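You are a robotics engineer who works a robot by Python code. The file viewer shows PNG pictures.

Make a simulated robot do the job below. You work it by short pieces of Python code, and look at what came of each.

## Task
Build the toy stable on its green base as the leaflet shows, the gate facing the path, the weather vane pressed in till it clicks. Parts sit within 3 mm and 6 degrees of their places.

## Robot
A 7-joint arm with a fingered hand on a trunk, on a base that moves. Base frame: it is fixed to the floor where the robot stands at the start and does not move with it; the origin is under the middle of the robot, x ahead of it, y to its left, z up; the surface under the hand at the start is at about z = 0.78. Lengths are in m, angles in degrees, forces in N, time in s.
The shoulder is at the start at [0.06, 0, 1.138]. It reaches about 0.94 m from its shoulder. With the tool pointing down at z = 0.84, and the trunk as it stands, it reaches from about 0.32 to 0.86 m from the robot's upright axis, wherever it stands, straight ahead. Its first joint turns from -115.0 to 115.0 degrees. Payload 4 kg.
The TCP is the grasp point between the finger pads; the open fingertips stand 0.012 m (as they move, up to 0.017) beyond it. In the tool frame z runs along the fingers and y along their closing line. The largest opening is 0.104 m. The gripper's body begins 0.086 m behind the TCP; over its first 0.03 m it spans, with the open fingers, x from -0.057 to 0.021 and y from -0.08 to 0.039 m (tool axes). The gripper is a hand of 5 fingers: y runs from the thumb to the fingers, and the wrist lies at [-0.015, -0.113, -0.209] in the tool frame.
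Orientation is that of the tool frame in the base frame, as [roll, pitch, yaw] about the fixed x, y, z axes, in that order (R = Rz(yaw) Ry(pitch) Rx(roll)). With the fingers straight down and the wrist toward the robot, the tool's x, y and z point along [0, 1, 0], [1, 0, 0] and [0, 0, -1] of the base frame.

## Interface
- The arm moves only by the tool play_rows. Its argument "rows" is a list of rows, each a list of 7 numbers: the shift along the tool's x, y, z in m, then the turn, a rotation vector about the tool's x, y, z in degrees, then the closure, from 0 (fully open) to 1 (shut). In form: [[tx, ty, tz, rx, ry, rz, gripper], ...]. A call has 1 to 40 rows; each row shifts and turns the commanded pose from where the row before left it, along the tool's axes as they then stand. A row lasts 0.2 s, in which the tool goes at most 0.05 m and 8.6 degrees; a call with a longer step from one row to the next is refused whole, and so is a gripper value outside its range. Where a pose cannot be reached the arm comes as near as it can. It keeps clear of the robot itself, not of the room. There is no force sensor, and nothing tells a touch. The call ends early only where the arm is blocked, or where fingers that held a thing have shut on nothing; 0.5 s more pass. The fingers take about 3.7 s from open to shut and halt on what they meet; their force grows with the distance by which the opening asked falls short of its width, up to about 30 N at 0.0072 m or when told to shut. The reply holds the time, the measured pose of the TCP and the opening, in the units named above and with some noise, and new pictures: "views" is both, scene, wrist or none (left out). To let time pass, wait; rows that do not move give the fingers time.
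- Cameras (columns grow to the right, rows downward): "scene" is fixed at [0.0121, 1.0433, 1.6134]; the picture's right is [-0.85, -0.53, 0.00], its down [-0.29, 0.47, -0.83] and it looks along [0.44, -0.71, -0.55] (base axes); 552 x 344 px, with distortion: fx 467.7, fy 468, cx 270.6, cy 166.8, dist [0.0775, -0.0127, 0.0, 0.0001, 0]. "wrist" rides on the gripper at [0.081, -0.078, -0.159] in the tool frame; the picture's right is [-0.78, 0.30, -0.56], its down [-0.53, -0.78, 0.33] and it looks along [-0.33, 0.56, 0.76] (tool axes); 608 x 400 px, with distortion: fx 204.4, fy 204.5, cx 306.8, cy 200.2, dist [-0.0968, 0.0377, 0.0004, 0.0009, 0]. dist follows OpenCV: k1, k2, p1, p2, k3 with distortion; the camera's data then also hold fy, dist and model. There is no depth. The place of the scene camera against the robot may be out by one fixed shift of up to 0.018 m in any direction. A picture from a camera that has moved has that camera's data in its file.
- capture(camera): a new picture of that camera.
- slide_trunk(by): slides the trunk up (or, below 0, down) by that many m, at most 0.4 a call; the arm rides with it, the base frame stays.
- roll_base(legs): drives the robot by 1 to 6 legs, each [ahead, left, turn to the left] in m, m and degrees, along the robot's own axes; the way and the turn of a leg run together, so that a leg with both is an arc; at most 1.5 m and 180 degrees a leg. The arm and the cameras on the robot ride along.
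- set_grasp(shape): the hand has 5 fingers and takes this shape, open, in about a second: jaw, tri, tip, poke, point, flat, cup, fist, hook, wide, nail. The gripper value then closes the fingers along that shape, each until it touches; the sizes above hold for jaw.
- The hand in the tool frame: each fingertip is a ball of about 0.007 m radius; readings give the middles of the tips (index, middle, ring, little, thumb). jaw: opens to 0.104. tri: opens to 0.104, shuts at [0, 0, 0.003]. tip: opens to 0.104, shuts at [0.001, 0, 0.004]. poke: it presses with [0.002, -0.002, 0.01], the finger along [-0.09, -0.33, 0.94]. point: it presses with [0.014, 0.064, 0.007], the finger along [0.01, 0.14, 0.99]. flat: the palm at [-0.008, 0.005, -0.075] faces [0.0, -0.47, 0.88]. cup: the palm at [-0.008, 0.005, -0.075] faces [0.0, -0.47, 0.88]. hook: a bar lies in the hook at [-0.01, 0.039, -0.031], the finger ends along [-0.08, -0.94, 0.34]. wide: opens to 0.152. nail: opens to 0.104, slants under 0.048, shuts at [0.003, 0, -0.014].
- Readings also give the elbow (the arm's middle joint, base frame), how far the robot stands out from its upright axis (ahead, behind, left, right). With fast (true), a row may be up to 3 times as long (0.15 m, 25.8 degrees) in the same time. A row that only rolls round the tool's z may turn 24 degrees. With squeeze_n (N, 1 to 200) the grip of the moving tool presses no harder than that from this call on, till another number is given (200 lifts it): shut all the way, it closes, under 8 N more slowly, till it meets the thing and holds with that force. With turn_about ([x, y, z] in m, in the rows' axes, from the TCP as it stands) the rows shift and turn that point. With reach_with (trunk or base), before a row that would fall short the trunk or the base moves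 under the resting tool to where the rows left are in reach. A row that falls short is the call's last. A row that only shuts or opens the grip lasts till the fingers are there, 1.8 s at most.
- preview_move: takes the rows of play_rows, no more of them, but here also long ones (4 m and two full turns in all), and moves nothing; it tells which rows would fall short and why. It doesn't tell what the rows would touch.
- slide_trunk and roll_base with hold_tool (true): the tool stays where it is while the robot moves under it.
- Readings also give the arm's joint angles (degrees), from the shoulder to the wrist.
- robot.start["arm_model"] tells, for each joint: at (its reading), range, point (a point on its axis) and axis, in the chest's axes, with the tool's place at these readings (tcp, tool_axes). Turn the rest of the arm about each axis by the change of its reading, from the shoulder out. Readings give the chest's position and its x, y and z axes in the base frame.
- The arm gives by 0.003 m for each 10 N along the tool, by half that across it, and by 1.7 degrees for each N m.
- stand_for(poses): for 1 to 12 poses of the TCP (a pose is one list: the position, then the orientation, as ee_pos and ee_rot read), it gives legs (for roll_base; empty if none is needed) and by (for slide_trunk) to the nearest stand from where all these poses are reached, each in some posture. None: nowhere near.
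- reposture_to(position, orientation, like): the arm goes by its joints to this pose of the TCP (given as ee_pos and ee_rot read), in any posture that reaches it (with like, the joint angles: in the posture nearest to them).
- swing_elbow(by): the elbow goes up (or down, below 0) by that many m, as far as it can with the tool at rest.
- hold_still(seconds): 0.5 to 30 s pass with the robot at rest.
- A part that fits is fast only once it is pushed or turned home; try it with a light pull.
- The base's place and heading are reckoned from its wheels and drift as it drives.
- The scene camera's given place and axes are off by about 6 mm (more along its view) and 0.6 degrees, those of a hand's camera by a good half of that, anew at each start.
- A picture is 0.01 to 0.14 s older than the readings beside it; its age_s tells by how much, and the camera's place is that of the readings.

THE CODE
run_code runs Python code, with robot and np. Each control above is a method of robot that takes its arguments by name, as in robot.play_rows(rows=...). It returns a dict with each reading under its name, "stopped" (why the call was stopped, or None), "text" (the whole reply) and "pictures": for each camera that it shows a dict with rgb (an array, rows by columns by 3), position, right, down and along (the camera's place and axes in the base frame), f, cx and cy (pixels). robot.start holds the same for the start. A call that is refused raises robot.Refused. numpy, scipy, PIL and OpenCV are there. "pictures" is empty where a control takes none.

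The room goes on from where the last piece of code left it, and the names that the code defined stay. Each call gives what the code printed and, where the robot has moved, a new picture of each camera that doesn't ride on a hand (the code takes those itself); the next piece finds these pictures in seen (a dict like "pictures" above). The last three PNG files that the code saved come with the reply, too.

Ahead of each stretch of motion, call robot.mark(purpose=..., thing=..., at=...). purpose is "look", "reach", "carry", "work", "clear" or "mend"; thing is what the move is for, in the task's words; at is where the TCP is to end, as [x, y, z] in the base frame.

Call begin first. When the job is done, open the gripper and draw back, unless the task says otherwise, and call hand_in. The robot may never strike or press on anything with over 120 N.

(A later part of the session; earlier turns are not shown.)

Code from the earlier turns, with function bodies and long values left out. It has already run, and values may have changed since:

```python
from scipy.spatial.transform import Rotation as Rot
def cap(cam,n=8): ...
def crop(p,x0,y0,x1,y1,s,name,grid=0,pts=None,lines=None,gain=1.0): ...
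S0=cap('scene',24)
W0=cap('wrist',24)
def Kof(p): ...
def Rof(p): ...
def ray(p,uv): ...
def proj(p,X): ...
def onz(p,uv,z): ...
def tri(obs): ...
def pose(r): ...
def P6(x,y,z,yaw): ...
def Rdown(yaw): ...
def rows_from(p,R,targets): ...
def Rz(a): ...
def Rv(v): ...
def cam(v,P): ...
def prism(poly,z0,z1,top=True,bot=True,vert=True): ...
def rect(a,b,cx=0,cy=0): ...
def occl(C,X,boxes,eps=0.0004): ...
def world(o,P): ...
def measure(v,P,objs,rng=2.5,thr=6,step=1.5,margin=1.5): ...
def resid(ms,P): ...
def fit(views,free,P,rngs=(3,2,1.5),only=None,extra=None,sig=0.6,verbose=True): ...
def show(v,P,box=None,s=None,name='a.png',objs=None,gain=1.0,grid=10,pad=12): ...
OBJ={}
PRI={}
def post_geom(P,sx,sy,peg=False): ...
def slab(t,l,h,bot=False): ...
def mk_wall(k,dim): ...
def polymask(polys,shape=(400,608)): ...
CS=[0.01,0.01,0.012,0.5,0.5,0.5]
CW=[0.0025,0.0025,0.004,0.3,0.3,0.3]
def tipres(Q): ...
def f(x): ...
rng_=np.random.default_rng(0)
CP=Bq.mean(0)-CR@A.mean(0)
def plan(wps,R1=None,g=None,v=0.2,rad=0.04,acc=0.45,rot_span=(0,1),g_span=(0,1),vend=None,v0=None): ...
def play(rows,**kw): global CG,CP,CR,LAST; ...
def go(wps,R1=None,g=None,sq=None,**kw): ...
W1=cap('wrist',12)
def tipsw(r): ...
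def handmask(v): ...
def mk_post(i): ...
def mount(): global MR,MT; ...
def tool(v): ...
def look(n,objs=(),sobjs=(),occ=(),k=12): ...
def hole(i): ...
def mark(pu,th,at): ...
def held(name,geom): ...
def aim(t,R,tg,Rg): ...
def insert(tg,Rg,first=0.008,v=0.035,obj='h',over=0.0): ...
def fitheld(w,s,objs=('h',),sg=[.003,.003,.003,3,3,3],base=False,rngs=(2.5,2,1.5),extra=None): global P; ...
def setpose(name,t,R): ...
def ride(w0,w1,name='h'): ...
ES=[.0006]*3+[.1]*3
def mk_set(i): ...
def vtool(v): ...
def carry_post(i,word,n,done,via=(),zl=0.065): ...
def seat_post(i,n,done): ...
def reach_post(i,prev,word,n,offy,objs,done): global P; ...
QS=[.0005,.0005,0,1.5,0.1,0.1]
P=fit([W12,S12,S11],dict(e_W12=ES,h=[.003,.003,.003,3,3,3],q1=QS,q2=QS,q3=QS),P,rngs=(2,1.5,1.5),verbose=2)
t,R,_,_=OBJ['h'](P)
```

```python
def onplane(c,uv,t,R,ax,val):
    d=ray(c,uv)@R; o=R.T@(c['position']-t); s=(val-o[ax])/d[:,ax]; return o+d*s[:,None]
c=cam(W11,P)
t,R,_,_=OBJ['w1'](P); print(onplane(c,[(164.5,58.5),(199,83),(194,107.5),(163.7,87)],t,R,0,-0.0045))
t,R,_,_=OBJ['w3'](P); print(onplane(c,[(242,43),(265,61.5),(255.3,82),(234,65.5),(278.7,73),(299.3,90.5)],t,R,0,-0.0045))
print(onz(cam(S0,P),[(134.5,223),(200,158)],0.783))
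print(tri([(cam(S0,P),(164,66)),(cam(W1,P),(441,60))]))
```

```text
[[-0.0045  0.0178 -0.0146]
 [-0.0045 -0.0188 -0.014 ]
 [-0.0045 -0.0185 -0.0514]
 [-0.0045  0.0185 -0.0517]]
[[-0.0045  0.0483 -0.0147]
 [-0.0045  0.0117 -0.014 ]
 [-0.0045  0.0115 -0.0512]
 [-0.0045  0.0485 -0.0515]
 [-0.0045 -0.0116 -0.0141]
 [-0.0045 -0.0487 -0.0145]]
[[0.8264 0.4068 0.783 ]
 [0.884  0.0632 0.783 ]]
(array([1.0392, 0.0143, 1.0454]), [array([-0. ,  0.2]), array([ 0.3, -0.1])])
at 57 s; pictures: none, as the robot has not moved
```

```python
import time
P['win']=np.array([0.0185,-0.033,0.0003,0.03]); P['th']=np.array([0.0082])
def wall_geom(P,dim):
    l,h=P[dim]; t=P['th'][0]/2; ch=0.007
    E=prism(rect(t,l/2),-h+ch,0,bot=False); B=[((-t,-l/2,-h),(t,l/2,0))]
    a,zc,pr,yo=P['win']
    for yc in {'sdim':[0],'bdim':[-yo,yo],'gdim':[]}[dim]:
        for x in (-t-pr,t+pr):
            q=[(x,yc-a,zc-a),(x,yc+a,zc-a),(x,yc+a,zc+a),(x,yc-a,zc+a)]; E+=[[q[i],q[(i+1)%4]] for i in range(4)]
    return E,B
WD={'w1':'sdim','w2':'sdim','w3':'bdim','g':'gdim'}
for k,dm in WD.items():
    t,R,_,_=OBJ[k](P); P[k]=np.r_[t,8.57,0,0]; held(k,lambda P,dm=dm:wall_geom(P,dm))
import copy
def sub(v,objs,occ=()):
    u=dict(v);u['objs']=list(objs);u['occ']=list(occ);return u
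def maskout(v,poly):
    u=dict(v);u['mask']=v['mask']|polymask([poly]);return u
HP=[(250,256),(260,228),(308,205),(340,222),(330,262),(275,272)]
tw=['w1','w2','w3','g']
views=[S0,W0,W1,maskout(W2,HP),maskout(sub(W3,['base']),HP),maskout(sub(W4,['base']),HP),sub(W5,['p2','p4']+tw,['p3']),maskout(sub(W6,['base'],['q1']),HP),
 sub(W8,['p3']+tw,['p4']),maskout(sub(W9,['base','q1','q2']),HP),sub(W11,['p4']+tw),maskout(sub(W12,['base','q1','q2','q3']),HP),maskout(sub(W13,['base','q1','q2','q3']),HP),sub(S11,['q1','q2','q3'])]
fr=dict(cal_scene=CS,cal_wrist=CW,tray=[.01,.01,.01,3,.01,.01],postdim=[.002,.002,.002,.005,0,0],th=.002,sdim=.005,bdim=.005,gdim=[.005,0],win=[.002,.002,.0005,.002],base=[.01,.01,.01,3],basedim=[0,0,.001,.001,.001,.001,0],path=.003)
P['basedim'][:2]=[0.055,0.08];P['sdim'][1]=P['bdim'][1]=0.1;P['gdim'][1]=0.05;fr['sdim']=fr['bdim']=[.005,0]
for k in tw: fr[k]=[.005,.005,.005,2,0.2,2]
for i in range(1,5): fr['p%d'%i]=[.005,.005,.005,3,0,0]
for i in range(1,4): fr['q%d'%i]=[.003,.003,.003,3,0,0]; P['q%d'%i][4:]=0
for v in views:
    if v['cam']=='wrist': fr['e_'+v['name']]=ES
t0=time.time(); P=fit(views,fr,P,extra=tipres,rngs=(1.5,1.5),verbose=2); print(time.time()-t0)
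show(W11,P,(120,5,330,175),name='a.png');
```

```text
cal_scene [ 0.0024  0.0039  0.0154 -0.111   0.0225 -0.1802] +- [0.0015 0.0016 0.0013 0.0652 0.061  0.0602]
cal_wrist [-0.0011  0.0026 -0.0014  0.255  -0.011   0.1723] +- [0.0004 0.0005 0.0008 0.0481 0.0438 0.0491]
tray [0.4933 0.0803 0.7875 8.4901 0.3595 0.4793] +- [0.0005 0.0005 0.0008 0.064  0.0006 0.0011]
postdim [0.0148 0.0046 0.0063 0.0998 0.0081 0.0147] +- [0.     0.     0.0001 0.0002]
th [0.0085] +- [0.]
sdim [0.0911 0.1   ] +- [0.0001]
bdim [0.141 0.1  ] +- [0.0002]
gdim [0.1422 0.05  ] +- [0.0003]
win [ 0.0185 -0.0327  0.0002  0.0299] +- [0.     0.0002 0.0002 0.0001]
base [ 0.5905  0.4102  0.8033 13.1945] +- [0.0006 0.0005 0.0007 0.0582]
basedim [ 0.055   0.08    0.0083  0.0901 -0.13    0.1248  0.02  ] +- [0.     0.0001 0.0001 0.0001]
path [-0.0589  0.0329  0.0457] +- [0.0001 0.0001 0.0001]
w1 [ 0.7209  0.044   0.8873  8.6517 -0.1112  0.3299] +- [0.0006 0.0005 0.0007 0.13   0.0966 0.1641]
w2 [ 0.7867 -0.0572  0.8875  8.4817 -0.0189  0.5386] +- [0.0007 0.0005 0.0008 0.262  0.132  0.3465]
w3 [ 0.8387  0.0012  0.8875  8.1792 -0.1762  0.7193] +- [0.0007 0.0005 0.0007 0.1786 0.107  0.2819]
g [ 0.5526 -0.052   0.8385  8.4333  0.0013 -0.2995] +- [0.0005 0.0005 0.0008 0.0569 0.1502 0.1927]
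p1 [0.6184 0.0488 0.9044 8.6713 0.     0.    ] +- [0.0005 0.0005 0.0007 0.3283]
p2 [ 0.6282 -0.0183  0.905   9.7198  0.      0.    ] +- [0.0005 0.0005 0.0008 0.3002]
p3 [ 0.6384 -0.0855  0.9048  9.0995  0.      0.    ] +- [0.0005 0.0005 0.0007 0.2606]
p4 [ 0.6483 -0.1528  0.9049  8.7587  0.      0.    ] +- [0.0005 0.0005 0.0008 0.2584]
q1 [ 0.6622  0.3451  0.9037 13.4207  0.      0.    ] +- [0.0006 0.0005 0.0007 0.2734]
q2 [ 0.5185  0.4754  0.9035 11.6434  0.      0.    ] +- [0.0006 0.0005 0.0007 0.1299]
q3 [ 0.6255  0.5002  0.9036 13.164   0.      0.    ] +- [0.0007 0.0005 0.0007 0.2156]
e_W0 [ 0.0004  0.0002 -0.      0.0831  0.1334  0.0535] +- [0.0004 0.0004 0.0004 0.0554 0.052  0.0475]
e_W1 [-0.0009  0.     -0.      0.0562  0.0054 -0.0013] +- [0.0003 0.0003 0.0002 0.0486 0.0504 0.0395]
e_W2 [-0.0001 -0.     -0.0001  0.0883 -0.1143 -0.0025] +- [0.0003 0.0003 0.0003 0.0502 0.0519 0.0397]
e_W3 [ 0.0006 -0.0002  0.001  -0.0072 -0.0105  0.0666] +- [0.0004 0.0004 0.0003 0.0692 0.0741 0.0492]
e_W4 [ 0.0007  0.0008 -0.001   0.0276  0.0055  0.0394] +- [0.0004 0.0003 0.0003 0.0672 0.074  0.0481]
e_W5 [ 0.0005 -0.0003  0.0008  0.0254 -0.0508 -0.113 ] +- [0.0003 0.0003 0.0003 0.0637 0.0524 0.0475]
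e_W6 [-0.     -0.0011 -0.0006 -0.0514  0.0096 -0.0491] +- [0.0004 0.0004 0.0004 0.067  0.0737 0.0628]
e_W8 [-0.      0.0004  0.0002 -0.0318 -0.0652  0.0075] +- [0.0003 0.0003 0.0003 0.0579 0.0507 0.045 ]
e_W9 [ 0.0005  0.0003 -0.0003  0.0031 -0.1158  0.0819] +- [0.0004 0.0003 0.0003 0.0575 0.0608 0.0578]
e_W11 [ 0.0004  0.0002 -0.0005  0.0341  0.0685  0.0649] +- [0.0003 0.0003 0.0003 0.0567 0.0511 0.0464]
e_W12 [-0.0011  0.      0.0004 -0.1141  0.085  -0.1001] +- [0.0003 0.0003 0.0003 0.0523 0.0514 0.047 ]
e_W13 [-0.0009 -0.0003  0.0003 -0.0641  0.0051 -0.0465] +- [0.0003 0.0003 0.0003 0.0511 0.0492 0.0463]
S0/p1:135,0.15 S0/p2:50,0.24 S0/p3:81,0.33 S0/p4:64,0.24 S0/w1:87,0.15 S0/w2:71,0.13 S0/w3:115,0.14 S0/g:52,0.17 S0/tray:153,0.12 S0/base:274,0.12 W0/p1:201,0.16 W0/p2:161,0.38 W0/p3:126,0.26 W0/p4:138,0.32 W0/w1:186,0.13 W0/w2:128,0.16 W0/w3:175,0.20 W0/g:137,0.30 W0/tray:98,0.22 W1/p1:224,0.24 W1/p3:150,0.23 W1/p4:136,0.22 W1/w1:93,0.29 W1/w3:107,0.25 W1/g:156,0.13 W1/tray:152,0.32 W1/base:138,0.10 W2/p3:135,0.21 W2/p4:84,0.34 W2/w1:68,0.14 W2/w3:183,0.22 W2/g:165,0.11 W2/tray:114,0.37 W2/base:99,0.09 W3/base:410,0.13 W4/base:394,0.12 W5/p2:146,0.18 W5/p4:102,0.17 W5/w1:228,0.11 W5/w2:47,0.15 W5/w3:264,0.13 W5/g:150,0.12 W6/base:250,0.13 W8/p3:183,0.19 W8/w1:261,0.12 W8/w2:192,0.13 W8/w3:247,0.10 W8/g:150,0.10 W9/base:147,0.19 W9/q1:181,0.26 W9/q2:250,0.25 W11/p4:157,0.15 W11/w1:321,0.15 W11/w2:216,0.09 W11/w3:265,0.11 W11/g:143,0.14 W12/base:288,0.13 W12/q1:216,0.18 W12/q2:300,0.21 W12/q3:320,0.20 W13/base:301,0.13 W13/q1:248,0.17 W13/q2:356,0.17 W13/q3:383,0.20 S11/q1:146,0.14 S11/q2:96,0.23 S11/q3:131,0.14
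19.077045440673828
at 57 s; pictures: a.png
```

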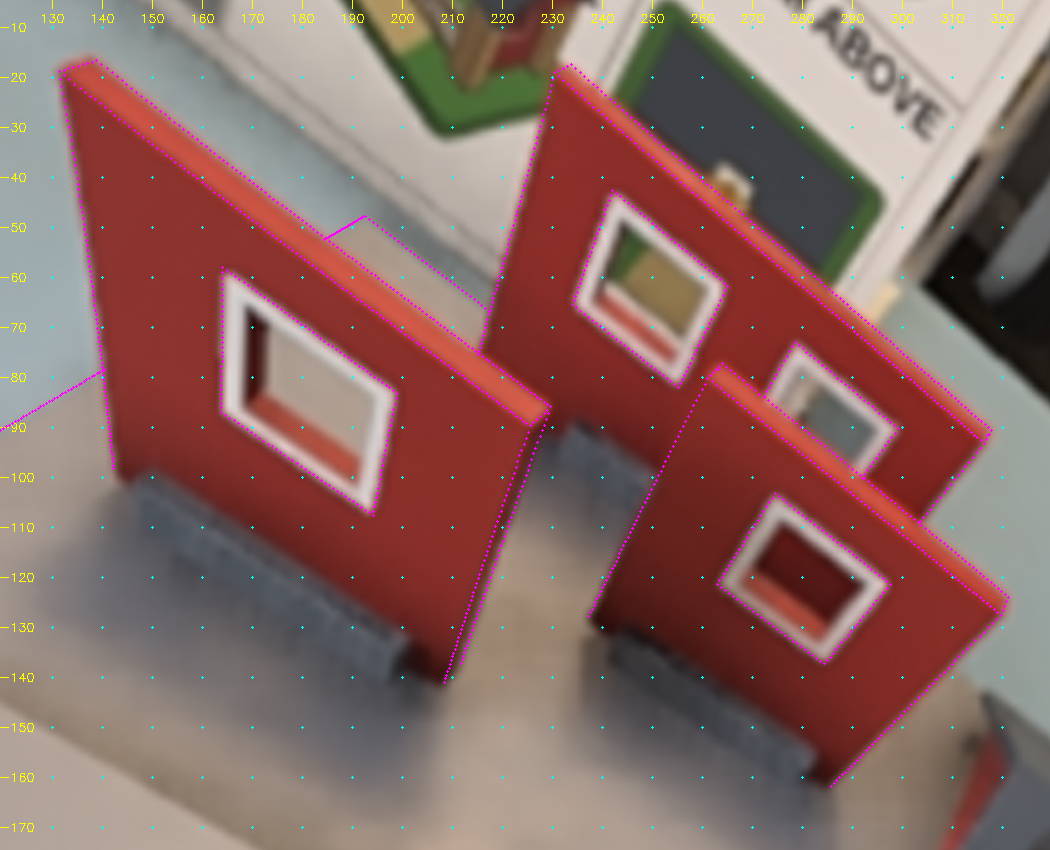

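```python
mk_set(4); P['q4'][3]=14.0; QQ=['q1','q2','q3','q4']
mark('clear','fourth post',CP+[0,0,0.04])
play([[0,0,0,0,0,0,0.54]])
def reach_wall(k,word,n,objs,sobjs,depth=0.0065,zc=0.955,g=0.72):
    global P
    t,R,_,_=OBJ[k](P); tgt=t+R@[-0.0003,0,-depth]-[0.0006,-0.0003,0]
    mark('reach',word,tgt)
    go([np.r_[CP[:2],zc],np.r_[tgt[:2],zc],tgt],Rdown(P[k][3]),g,rad=[0.035,0.04],v=0.24,acc=0.3,g_span=(0.3,0.7))
    w,s=look(n,objs+['tray'],sobjs+['base'])
    e='e_W%d'%n;P[e]=np.zeros(6);PRI[e]=np.zeros(6)
    P=fit([w,s],{e:ES},P,rngs=(2,1.5),verbose=2); p,R=vtool(w); d=R.T@(P[k][:3]-p); print('in tool',d,'arm err',p-CP,LAST['fingertips'])
    show(w,P,(200,150,400,320),name='a.png',objs=[k]);show(s,P,(140,100,300,295),name='b.png'); return d
reach_wall('w1','first side wall',14,['w1','w2','w3','g','base']+QQ,QQ)
```

```text
t 59.0 n 1 stopped None pos [0.5541 0.3207 0.8873] err mm [-0.3238  0.4125 -0.528 ] rot err [ 0.19  0.25 -0.06] w 0.0481
t 62.3 n 14 stopped None pos [0.7197 0.043  0.8788] err mm [-0.2911 -1.2084 -1.9685] rot err [-0.02  0.1   0.05] w 0.0305
tool by camera [0.7199 0.0445 0.8791] err mm [-0.0477  0.3376 -1.6991] [-0.08  0.07  0.09]
e_W14 [ 0.0009 -0.0012  0.0003 -0.0649 -0.0636 -0.0522] +- [0.0002 0.0003 0.0003 0.0726 0.0652 0.0515]
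W14/w1:162,0.16 W14/w2:8,0.08 W14/w3:61,0.28 W14/tray:71,0.53 S14/q1:146,0.14 S14/q2:96,0.24 S14/q3:130,0.14 S14/q4:115,0.16 S14/base:204,0.14
in tool [ 0.0008  0.0001 -0.0077] arm err [ 0.001  -0.0011 -0.0012] [[0.0086, 0.0213, 0.0046], [-0.0093, 0.0208, 0.0044], [-0.025, -0.0069, -0.0553], [-0.0354, -0.0079, -0.0618], [-0.0007, -0.0225, 0.0032]]
at 62 s; pictures: scene, a.png, b.png
```

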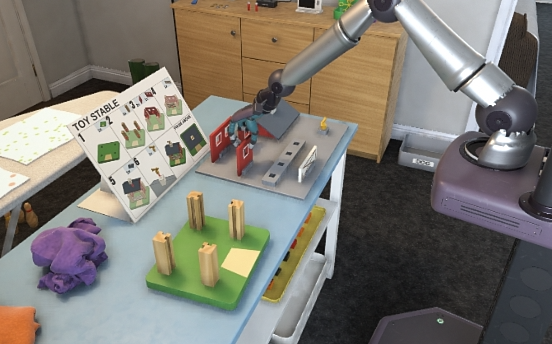

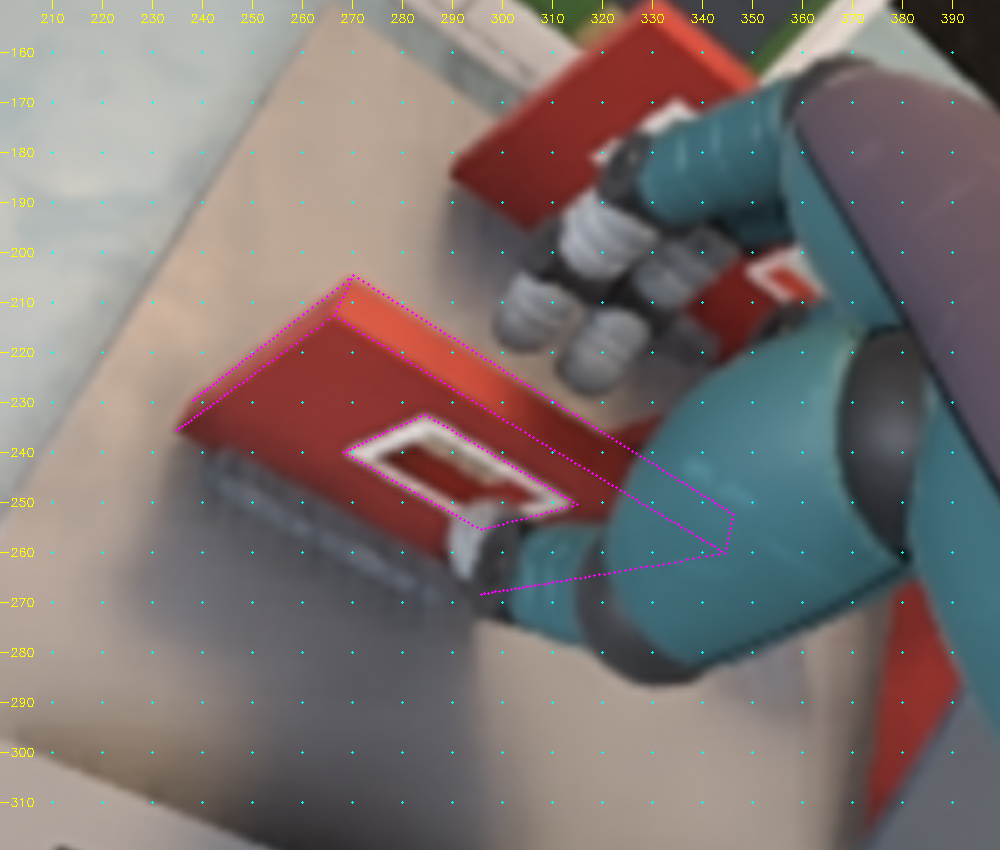

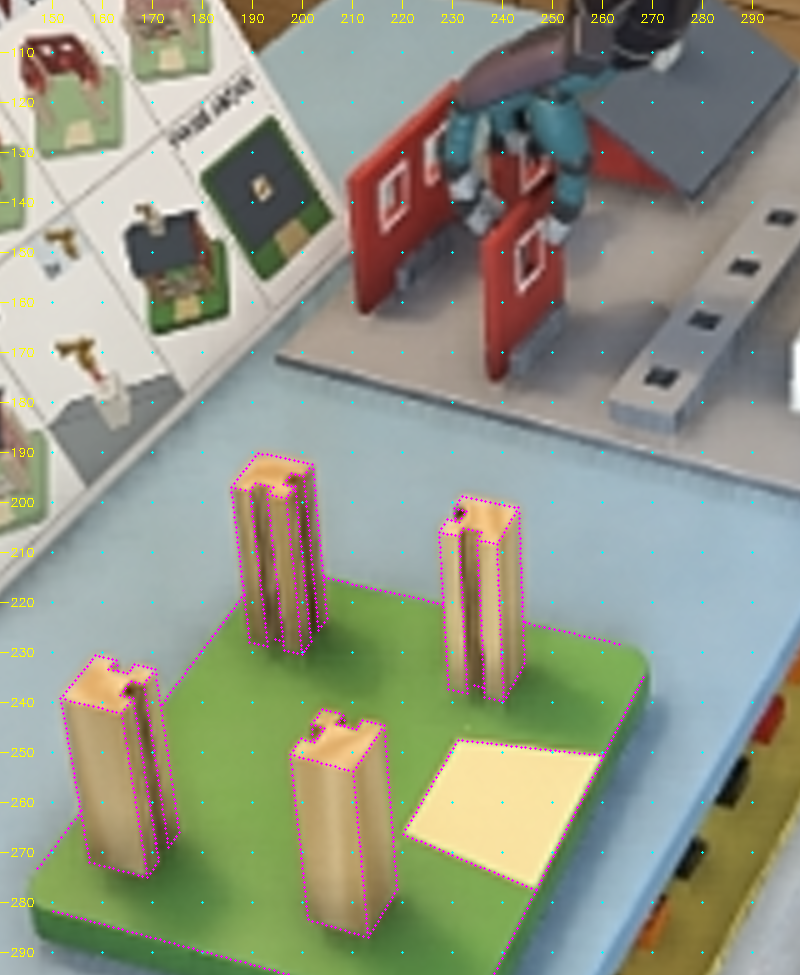

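```python
r=play([[0,0,0,0,0,0,1.0]],squeeze_n=12); print(r['fingertips'])
held('h',lambda P:wall_geom(P,'sdim')); P['h']=P['w1'].copy()
look(15,['h','w2','w3','tray'],['h'],occ=[]); fitheld(W15,S15); print(P['w1'])
def slot(a,b):
    A=P[a][:3];B=P[b][:3]; d=B-A; return np.r_[((A+B)/2)[:2],P['base'][2]],np.degrees(np.arctan2(-d[0],d[1]))
print(slot('q1','q4'))
def carry_rows(a,b,H,gap=0.012,zt=None):
    c,yaw=slot(a,b); t,R,_,_=OBJ['h'](P); q,Q=aim(t,R,c+[0,0,0.1+gap+H],Rz(yaw)); zt=zt or q[2]+0.03
    return plan([np.r_[CP[:2],zt-0.02],np.r_[q[:2],zt],q],Q,None,rad=[0.07,0.03],v=0.2,acc=0.25,rot_span=(0.2,0.93))
rows,tg=carry_rows('q1','q4',0.1); print(len(rows),robot.preview_move(rows=rows)['text'])
show(W15,P,(220,180,360,290),name='a.png',objs=['h']);show(S15,P,name='b.png',pad=20);
```

```text
t 64.3 n 1 stopped None pos [0.7198 0.0432 0.8787] err mm [-0.1911 -1.0084 -2.0685] rot err [-0.02  0.1   0.05] w 0.0043
[[0.0085, 0.0069, 0.004], [-0.0091, 0.0065, 0.0033], [-0.0249, -0.0068, -0.0606], [-0.0351, -0.0081, -0.0675], [-0.0001, -0.0108, 0.0019]]
tool by camera [0.72   0.0446 0.8789] err mm [ 0.022   0.4035 -1.8901] [-0.05  0.03  0.07]
h [ 0.7209  0.0442  0.8872  9.0784 -0.4712  0.6599] +- [0.0006 0.0003 0.001  0.4512 0.2473 0.4207]
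e_W15 [ 0.0004 -0.0009  0.0002 -0.0548 -0.0949  0.0041] +- [0.0004 0.0003 0.0004 0.0787 0.0766 0.0548]
W15/h:119,0.15 W15/w2:1,0.61 W15/w3:64,0.21 W15/tray:71,0.59 S15/h:49,0.16
[ 0.7209  0.044   0.8873  8.6517 -0.1112  0.3299]
(array([0.6087, 0.3324, 0.8033]), np.float64(103.3427130309483))
32 every row is in reach
fingertips at the last pose, as now bent (base frame): [[0.599, 0.336, 1.005], [0.617, 0.34, 1.006], [0.636, 0.33, 1.069], [0.647, 0.332, 1.075], [0.612, 0.321, 1.006]]
at 64 s; pictures: scene, a.png, b.png
```

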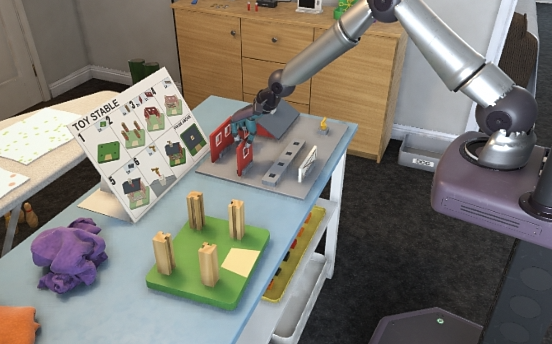

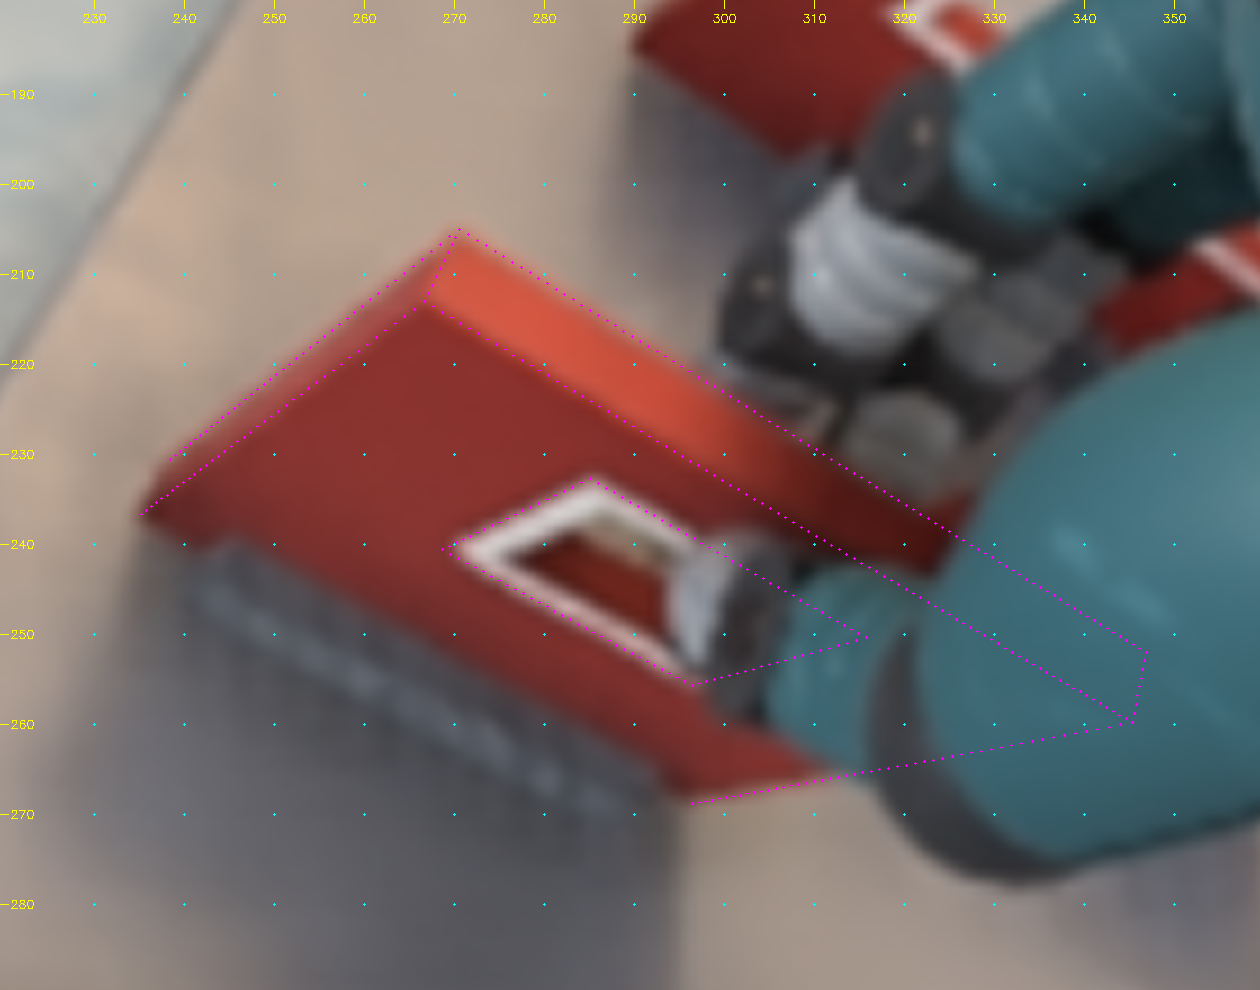

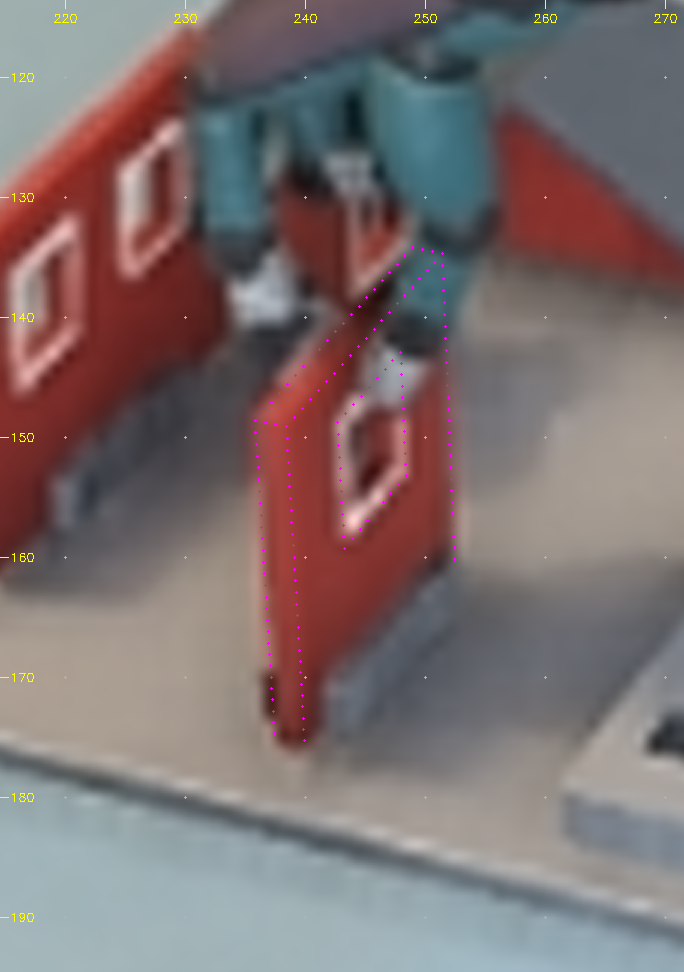

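```python
P['h']=P['w1'].copy()
rows,tg=carry_rows('q1','q4',0.1); mark('carry','first side wall',slot('q1','q4')[0]+[0,0,0.092]); r=play(rows); print(r['text'])
look(16,['h','base']+QQ,['h','base']+QQ); ride(W15,W16)
show(W16,P,(100,60,400,330),name='a.png');show(S16,P,(170,130,260,250),name='b.png');
```

```text
t 71.1 n 32 stopped None pos [0.6084 0.3304 1.008 ] err mm [-0.1064 -1.1022 -0.7905] rot err [ 0.12  0.17 -0.24] w 0.003
time: 71.1
ee_pos: [0.6084, 0.3304, 1.008]
ee_rot: [179.5, -0.2, -166.9]
width: 0.003
shape: tri
fingertips: [[0.0088, 0.006, 0.0035], [-0.009, 0.008, 0.0039], [-0.0251, -0.0041, -0.0645], [-0.0375, -0.0044, -0.0697], [0.0005, -0.0118, 0.0028]]
joint angles: [0.0, 66.8, 55.9, 51.7, -14.8, 65.8, -72.6]
elbow: [0.3845, 0.0016, 1.2748]
joints allow a turn about the tool's z of: [190.0, -30.0]
trunk travel left (down, up): [-0.718, 0.272]
robot x, y, heading: [-0.0006, -0.0004, -0.2]
stands out: [0.708, 0.276, 0.382, 0.277]
chest position: [0.0083, -0.0044, 1.1389]
chest axes: [[1.0, 0.0, -0.0075], [0.0, 1.0, 0.0041], [0.0075, -0.0041, 1.0]]
tool by camera [0.6093 0.332  1.0089] err mm [0.7819 0.5248 0.0909] [ 0.04  0.25 -0.23]
expected [  0.61     0.333    1.0173 103.0508   0.0614   0.3024]
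at 71 s; pictures: scene, a.png, b.png
```

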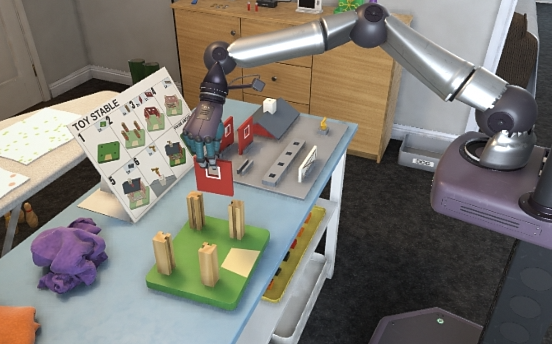

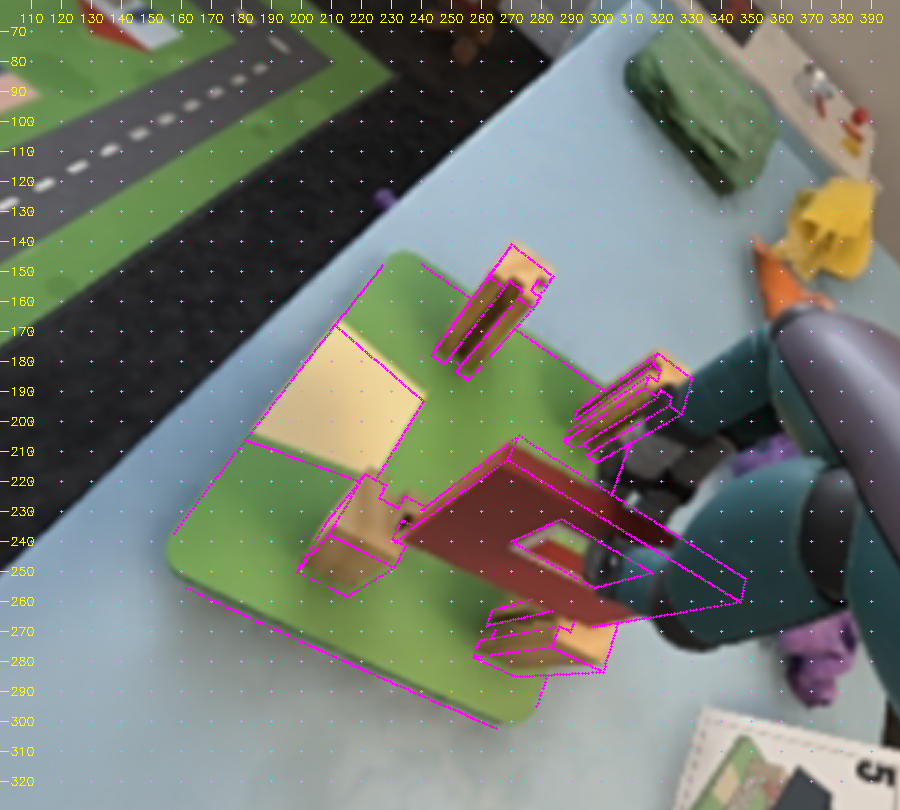

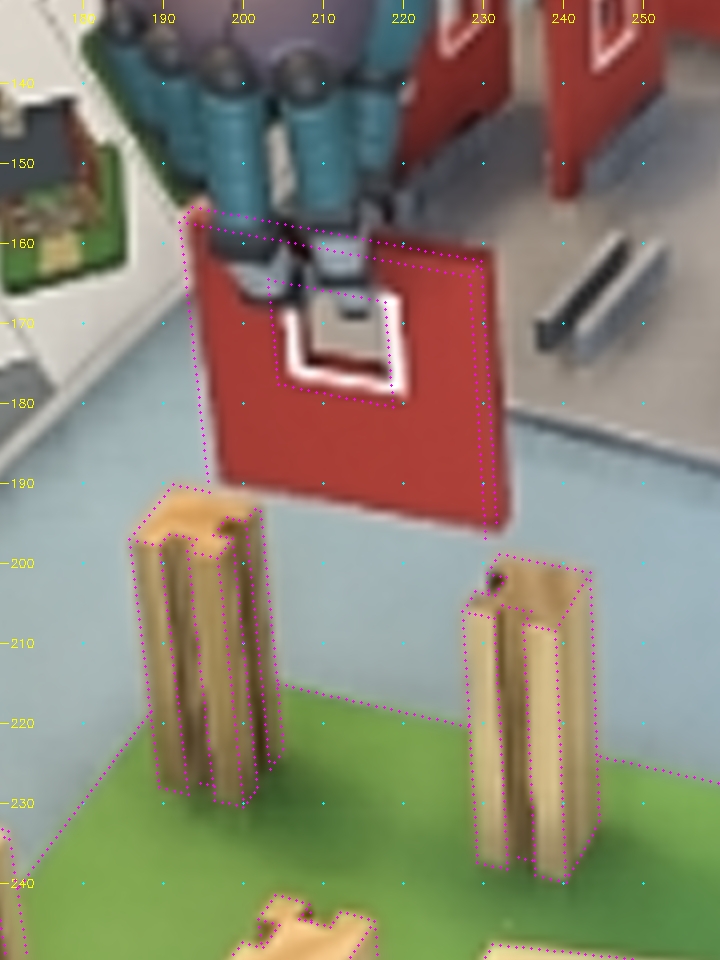

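```python
def wall_geom2(P,dim):
    E,B=wall_geom(P,dim); l,h=P[dim]; t=P['th'][0]/2; tb,ch=P['cham']
    B=[((-t,-l/2,-h+ch),(t,l/2,0)),((-tb,-l/2+0.002,-h),(tb,l/2-0.002,0))]
    E=E+[[(x,-l/2+0.004,-h),(x,l/2-0.004,-h)] for x in(-tb,tb)]
    return E,B
P['cham']=np.array([0.0025,0.004])
held('h',lambda P:wall_geom2(P,'sdim'))
P['e_W16']=np.zeros(6);PRI['e_W16']=np.zeros(6)
P=fit([sub(W16,['base']+QQ,['h'])],dict(e_W16=[.005]*3+[.3]*3),P,rngs=(4,3,2),verbose=2)
P=fit([W16,S16],dict(h=[.005]*3+[3,4,4]),P,only=['h'],rngs=(4,3,2,1.5),verbose=2)
views+=[sub(S14,QQ),W16,S16]
fr['q4']=fr['q1'];fr['h']=[.005]*3+[3,4,4];fr['e_W16']=ES
P=fit(views,fr,P,extra=tipres,rngs=(1.5,1.5),verbose=2);print(tipres(P))
show(W16,P,(190,190,360,300),name='a.png');show(S16,P,(180,145,255,245),name='b.png');crop(S16,185,175,250,215,18,'c.png',5);
```

```text
e_W16 [ 0.0023 -0.0029  0.0005 -0.2486  0.0096  0.1714] +- [0.0006 0.0004 0.0004 0.0696 0.0863 0.0466]
W16/base:236,0.12 W16/q1:95,0.28 W16/q2:143,0.18 W16/q3:74,0.43 W16/q4:116,0.21
h [  0.6077   0.3347   1.0192 106.6254  -6.1918   0.195 ] +- [0.0002 0.0003 0.0003 0.3493 0.1743 0.2393]
W16/h:103,0.16 S16/h:103,0.39
cal_scene [ 0.0036  0.004   0.0142 -0.1038 -0.0027 -0.1792] +- [0.0012 0.0013 0.001  0.0521 0.0504 0.0489]
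cal_wrist [-0.0015  0.0027 -0.0033  0.257  -0.0346  0.1413] +- [0.0004 0.0004 0.0006 0.046  0.0413 0.0466]
tray [0.4919 0.0812 0.7887 8.5295 0.3594 0.4792] +- [0.0004 0.0004 0.0007 0.0629 0.0005 0.0011]
postdim [0.0148 0.0046 0.0063 0.0997 0.0081 0.0147] +- [0.     0.     0.0001 0.0002]
th [0.0085] +- [0.]
sdim [0.0911 0.1   ] +- [0.0001]
bdim [0.141 0.1  ] +- [0.0002]
gdim [0.1422 0.05  ] +- [0.0003]
win [ 0.0185 -0.0326  0.0003  0.0299] +- [0.     0.0002 0.0002 0.0001]
base [ 0.589   0.411   0.8045 13.217 ] +- [0.0004 0.0004 0.0006 0.0548]
basedim [ 0.055   0.08    0.0083  0.09   -0.13    0.1248  0.02  ] +- [0.     0.0001 0.0001 0.0001]
path [-0.0589  0.0329  0.0456] +- [0.0001 0.0001 0.0001]
w1 [ 0.7197  0.0449  0.8884  8.6594 -0.1423  0.3656] +- [0.0004 0.0004 0.0006 0.1293 0.0966 0.1636]
w2 [ 0.7855 -0.0563  0.8886  8.5094 -0.0328  0.576 ] +- [0.0006 0.0004 0.0007 0.262  0.132  0.347 ]
w3 [ 0.8375  0.0022  0.8886  8.1249 -0.2486  0.8137] +- [0.0006 0.0004 0.0006 0.1792 0.1072 0.2822]
g [ 0.5514 -0.0512  0.8397  8.4754  0.03   -0.6559] +- [0.0004 0.0004 0.0007 0.0555 0.1501 0.17  ]
p1 [0.6171 0.0497 0.9056 8.6861 0.     0.    ] +- [0.0004 0.0004 0.0006 0.3292]
p2 [ 0.627  -0.0174  0.9062  9.7604  0.      0.    ] +- [0.0004 0.0004 0.0007 0.3015]
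p3 [ 0.6372 -0.0846  0.906   9.1102  0.      0.    ] +- [0.0004 0.0004 0.0006 0.2615]
p4 [ 0.6472 -0.1519  0.9061  8.7679  0.      0.    ] +- [0.0004 0.0004 0.0007 0.2578]
q1 [ 0.6609  0.3459  0.9047 13.5117  0.      0.    ] +- [0.0004 0.0004 0.0006 0.2443]
q2 [ 0.517   0.4761  0.9047 11.7056  0.      0.    ] +- [0.0004 0.0004 0.0006 0.1239]
q3 [ 0.6239  0.501   0.9049 13.2145  0.      0.    ] +- [0.0005 0.0004 0.0006 0.1999]
e_W0 [ 0.0006 -0.     -0.      0.0742  0.1226  0.0568] +- [0.0004 0.0004 0.0004 0.0548 0.0514 0.0468]
e_W1 [-0.0008  0.      0.      0.0698 -0.0007 -0.004 ] +- [0.0003 0.0003 0.0002 0.0477 0.0499 0.038 ]
e_W2 [-0.      0.     -0.0001  0.0952 -0.1247 -0.01  ] +- [0.0003 0.0003 0.0003 0.0492 0.0515 0.0385]
e_W3 [ 0.0006 -0.      0.001   0.008  -0.0175  0.0551] +- [0.0004 0.0004 0.0003 0.0689 0.0737 0.048 ]
e_W4 [ 0.0007  0.0009 -0.001   0.0361 -0.0007  0.0288] +- [0.0004 0.0003 0.0002 0.0668 0.0737 0.0469]
e_W5 [ 0.0006 -0.0002  0.0008  0.0248 -0.0628 -0.1128] +- [0.0003 0.0003 0.0003 0.0634 0.0522 0.0469]
e_W6 [ 0.     -0.0011 -0.0006 -0.0466  0.002  -0.0505] +- [0.0004 0.0004 0.0004 0.0666 0.0734 0.0622]
e_W8 [ 0.0002  0.0005  0.0001 -0.0326 -0.0755  0.0101] +- [0.0003 0.0003 0.0003 0.0575 0.0502 0.0442]
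e_W9 [ 0.0005  0.0004 -0.0003  0.0055 -0.1178  0.0904] +- [0.0004 0.0003 0.0003 0.0555 0.0597 0.0516]
e_W11 [ 0.0006  0.0003 -0.0005  0.0322  0.0572  0.0667] +- [0.0003 0.0003 0.0003 0.0563 0.0505 0.0456]
e_W12 [-0.0011  0.      0.0003 -0.0932  0.0586 -0.121 ] +- [0.0003 0.0003 0.0002 0.0509 0.0498 0.0429]
e_W13 [-0.0009 -0.0003  0.0002 -0.0437 -0.0232 -0.0687] +- [0.0003 0.0003 0.0002 0.0495 0.0473 0.0419]
q4 [ 0.5537  0.3202  0.9048 13.9671  0.      0.    ] +- [0.0004 0.0004 0.0007 0.4453]
h [  0.6058   0.3353   1.0201 106.6259  -6.156    0.1027] +- [0.0004 0.0005 0.0007 0.3561 0.186  0.2448]
e_W16 [ 0.0006 -0.0011  0.0001 -0.1385 -0.0907  0.0639] +- [0.0005 0.0005 0.0004 0.0659 0.0658 0.0537]
S0/p1:134,0.14 S0/p2:50,0.23 S0/p3:82,0.33 S0/p4:64,0.24 S0/w1:87,0.15 S0/w2:71,0.13 S0/w3:115,0.15 S0/g:52,0.17 S0/tray:153,0.12 S0/base:275,0.11 W0/p1:200,0.15 W0/p2:162,0.38 W0/p3:125,0.26 W0/p4:138,0.33 W0/w1:186,0.13 W0/w2:128,0.17 W0/w3:175,0.20 W0/g:137,0.31 W0/tray:98,0.22 W1/p1:224,0.24 W1/p3:150,0.23 W1/p4:136,0.21 W1/w1:95,0.30 W1/w3:108,0.24 W1/g:155,0.13 W1/tray:152,0.31 W1/base:138,0.11 W2/p3:135,0.20 W2/p4:84,0.33 W2/w1:69,0.16 W2/w3:183,0.22 W2/g:163,0.12 W2/tray:114,0.38 W2/base:99,0.09 W3/base:411,0.13 W4/base:394,0.12 W5/p2:145,0.18 W5/p4:102,0.17 W5/w1:229,0.10 W5/w2:47,0.17 W5/w3:264,0.13 W5/g:147,0.12 W6/base:249,0.13 W8/p3:183,0.19 W8/w1:261,0.12 W8/w2:193,0.13 W8/w3:247,0.10 W8/g:151,0.10 W9/base:146,0.20 W9/q1:182,0.27 W9/q2:249,0.26 W11/p4:157,0.15 W11/w1:321,0.15 W11/w2:216,0.09 W11/w3:265,0.10 W11/g:151,0.13 W12/base:288,0.13 W12/q1:216,0.17 W12/q2:300,0.21 W12/q3:319,0.20 W13/base:302,0.12 W13/q1:248,0.18 W13/q2:356,0.17 W13/q3:383,0.20 S11/q1:146,0.14 S11/q2:96,0.23 S11/q3:130,0.14 S14/q1:146,0.14 S14/q2:96,0.23 S14/q3:130,0.14 S14/q4:115,0.12 W16/h:101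,0.15 W16/base:235,0.11 W16/q1:89,0.22 W16/q2:143,0.18 W16/q3:64,0.29 W16/q4:107,0.14 S16/h:104,0.36 S16/base:204,0.14 S16/q1:146,0.14 S16/q2:96,0.24 S16/q3:130,0.13 S16/q4:115,0.12
[ 0.2569  0.2751 -0.9093 -0.4773  0.4618  0.3442  0.2377 -0.7462  1.1579 -2.8669  1.0633 -0.0827 -0.2268  0.06   -0.027   1.03   -0.9159 -0.4047
  1.2029  0.2028]
at 71 s; pictures: a.png, b.png, c.png
```

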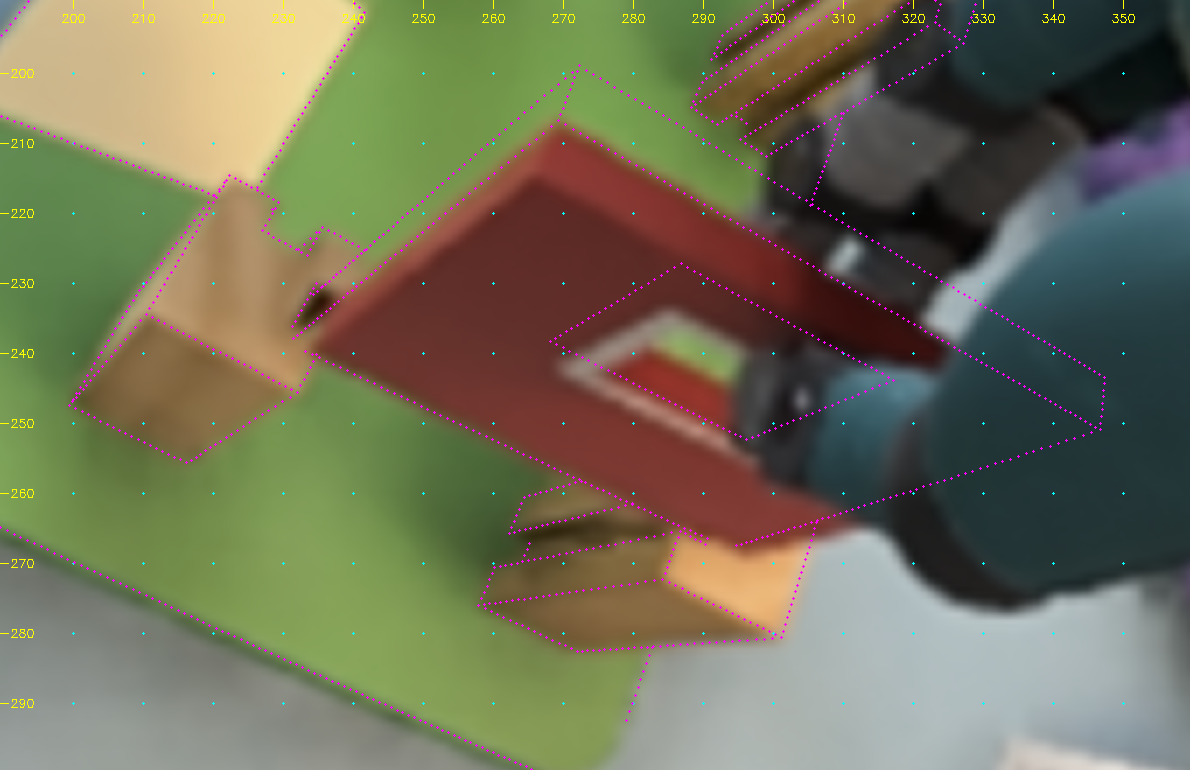

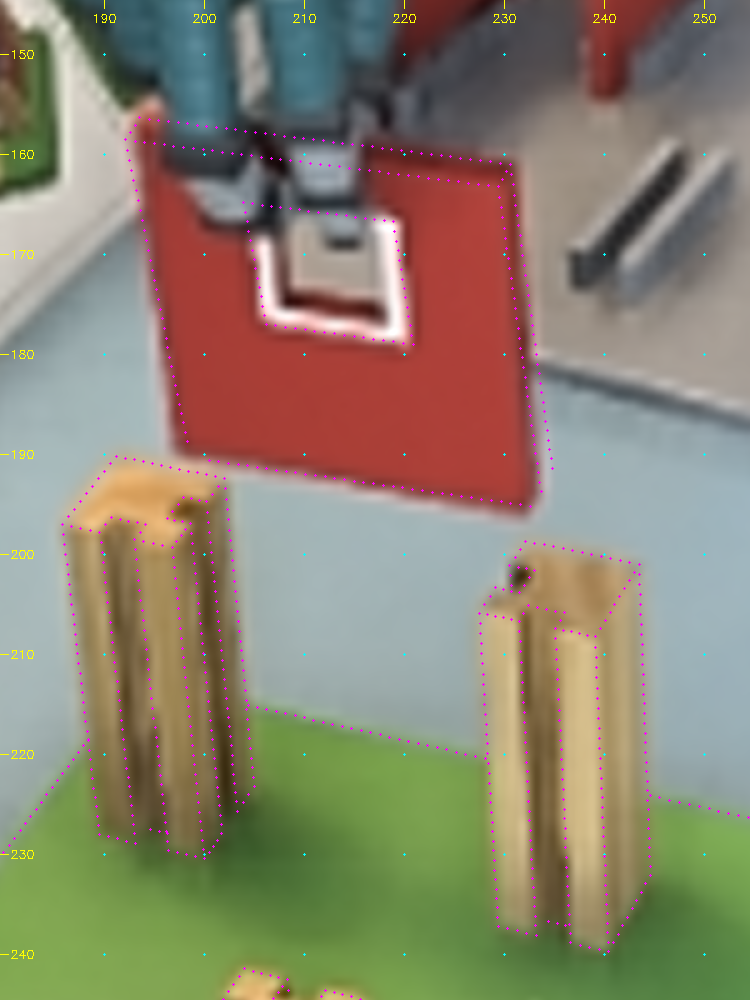

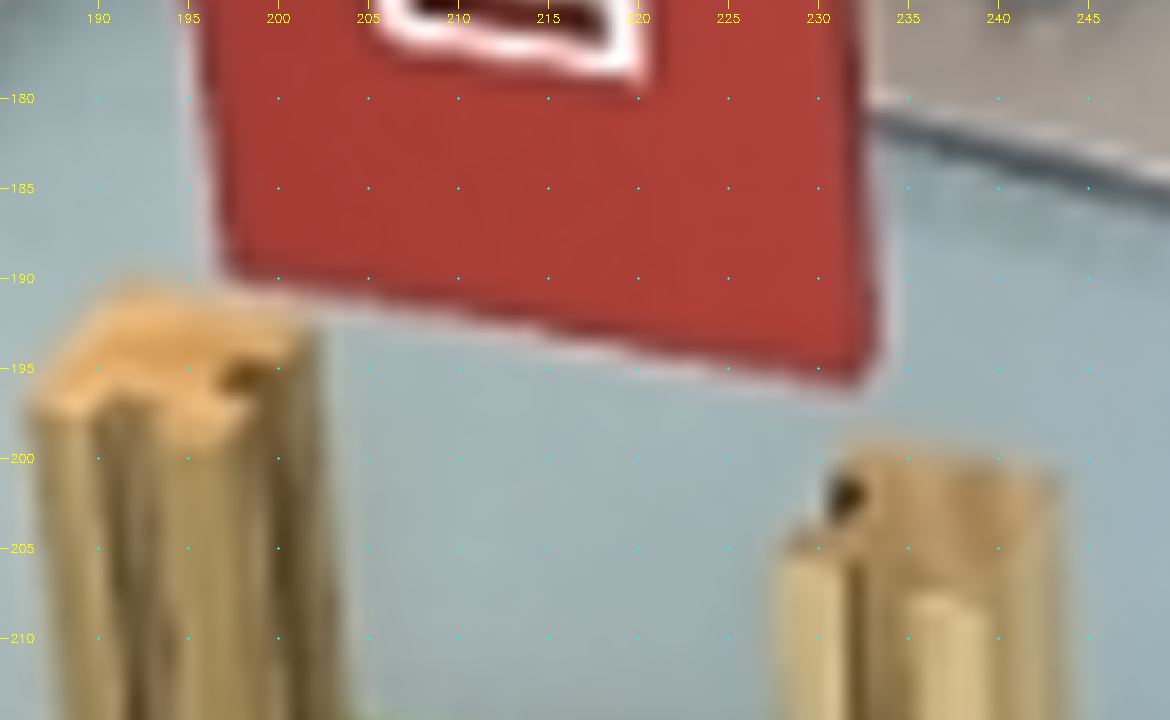

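```python
def ride(w0,w1,name='h'):
    c0=cam(w0,P);c1=cam(w1,P);t,R,_,_=OBJ[name](P);D=Rof(c1)@Rof(c0).T; setpose(name,c1['position']+D@(t-c0['position']),D@R); print('expected',P[name])
def score(vs,P,o):
    ms=sum([measure(v,P,[o],1.5) for v in vs],[]); return sum((np.exp(-0.5*(r/0.4)**2)*m['w']).sum() for m,r in zip(ms,resid(ms,P)))
def multifit(vs,o='h',n=12,sg=[.004]*3+[4,4,4],jit=[.001,.001,.001,1.2,1.5,1.5]):
    global P
    res=[];PRI[o]=P[o].copy()
    for i in range(n):
        Q=dict(P);Q[o]=P[o]+(i>0)*rng_.normal(size=6)*jit
        Q=fit(vs,{o:sg},Q,only=[o],rngs=(2.5,2,1.5,1.5),verbose=False); res.append((score(vs,Q,o),Q[o]))
    res.sort(key=lambda a:-a[0]); print([round(a) for a,b in res]); P[o]=res[0][1]
    P=fit(vs,{o:sg},P,only=[o],rngs=(1.5,1.2)); PRI.pop(o)
P['h']=P['w1'].copy(); ride(W15,W16); multifit([W16,S16])
P=fit(views,fr,P,extra=tipres,rngs=(1.5,),verbose=False); print(P['cal_wrist'],P['cal_scene'],P['base'],P['h'],P['e_W16'])
def wall_rep(a,b,dim):
    c,yaw=slot(a,b); t,R,_,_=OBJ['h'](P); l,h=P[dim]; Y=Rz(yaw)
    print('in slot frame mm (across, along, up over post top): bottom ends',[(Y.T@(t+R@[0,s*l/2,-h]-c)-[0,s*l/2,0.1]).round(4)*1000 for s in(-1,1)],'top',(Y.T@(t-c)-[0,0,0.1]).round(4)*1000,'rot',Rot.from_matrix(Y.T@R).as_rotvec(degrees=True).round(2))
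wall_rep('q1','q4','sdim')
show(W16,P,(190,190,360,300),name='a.png');show(S16,P,(180,145,255,245),name='b.png');
```

```text
expected [  0.6089   0.3296   1.0179 103.1188  -0.2094   0.2251]
[197, 197, 197, 197, 197, 197, 146, 123, 123, 123, 123, 97]
h [  0.6085   0.3289   1.0187 105.7265  -1.5466  -0.6523] +- [0.0002 0.0002 0.0003 0.2793 0.1587 0.1999]
W16/h:146,0.14 S16/h:99,0.14
[-0.0015  0.0025 -0.0038  0.2527 -0.0331  0.1396] [ 0.0037  0.0032  0.0136 -0.1262 -0.0043 -0.1898] [ 0.5888  0.4112  0.805  13.214 ] [  0.6083   0.3291   1.0191 105.724   -1.5595  -0.6543] [ 0.0005 -0.0008  0.0002 -0.1282 -0.1034  0.0546]
in slot frame mm (across, along, up over post top): bottom ends [array([-5.4, -0.6, 14.3]), array([-9. , -0.7, 14. ])] top [ -4.3  -0.2 114.1] rot [-0.24  1.67  2.27]
at 71 s; pictures: a.png, b.png
```

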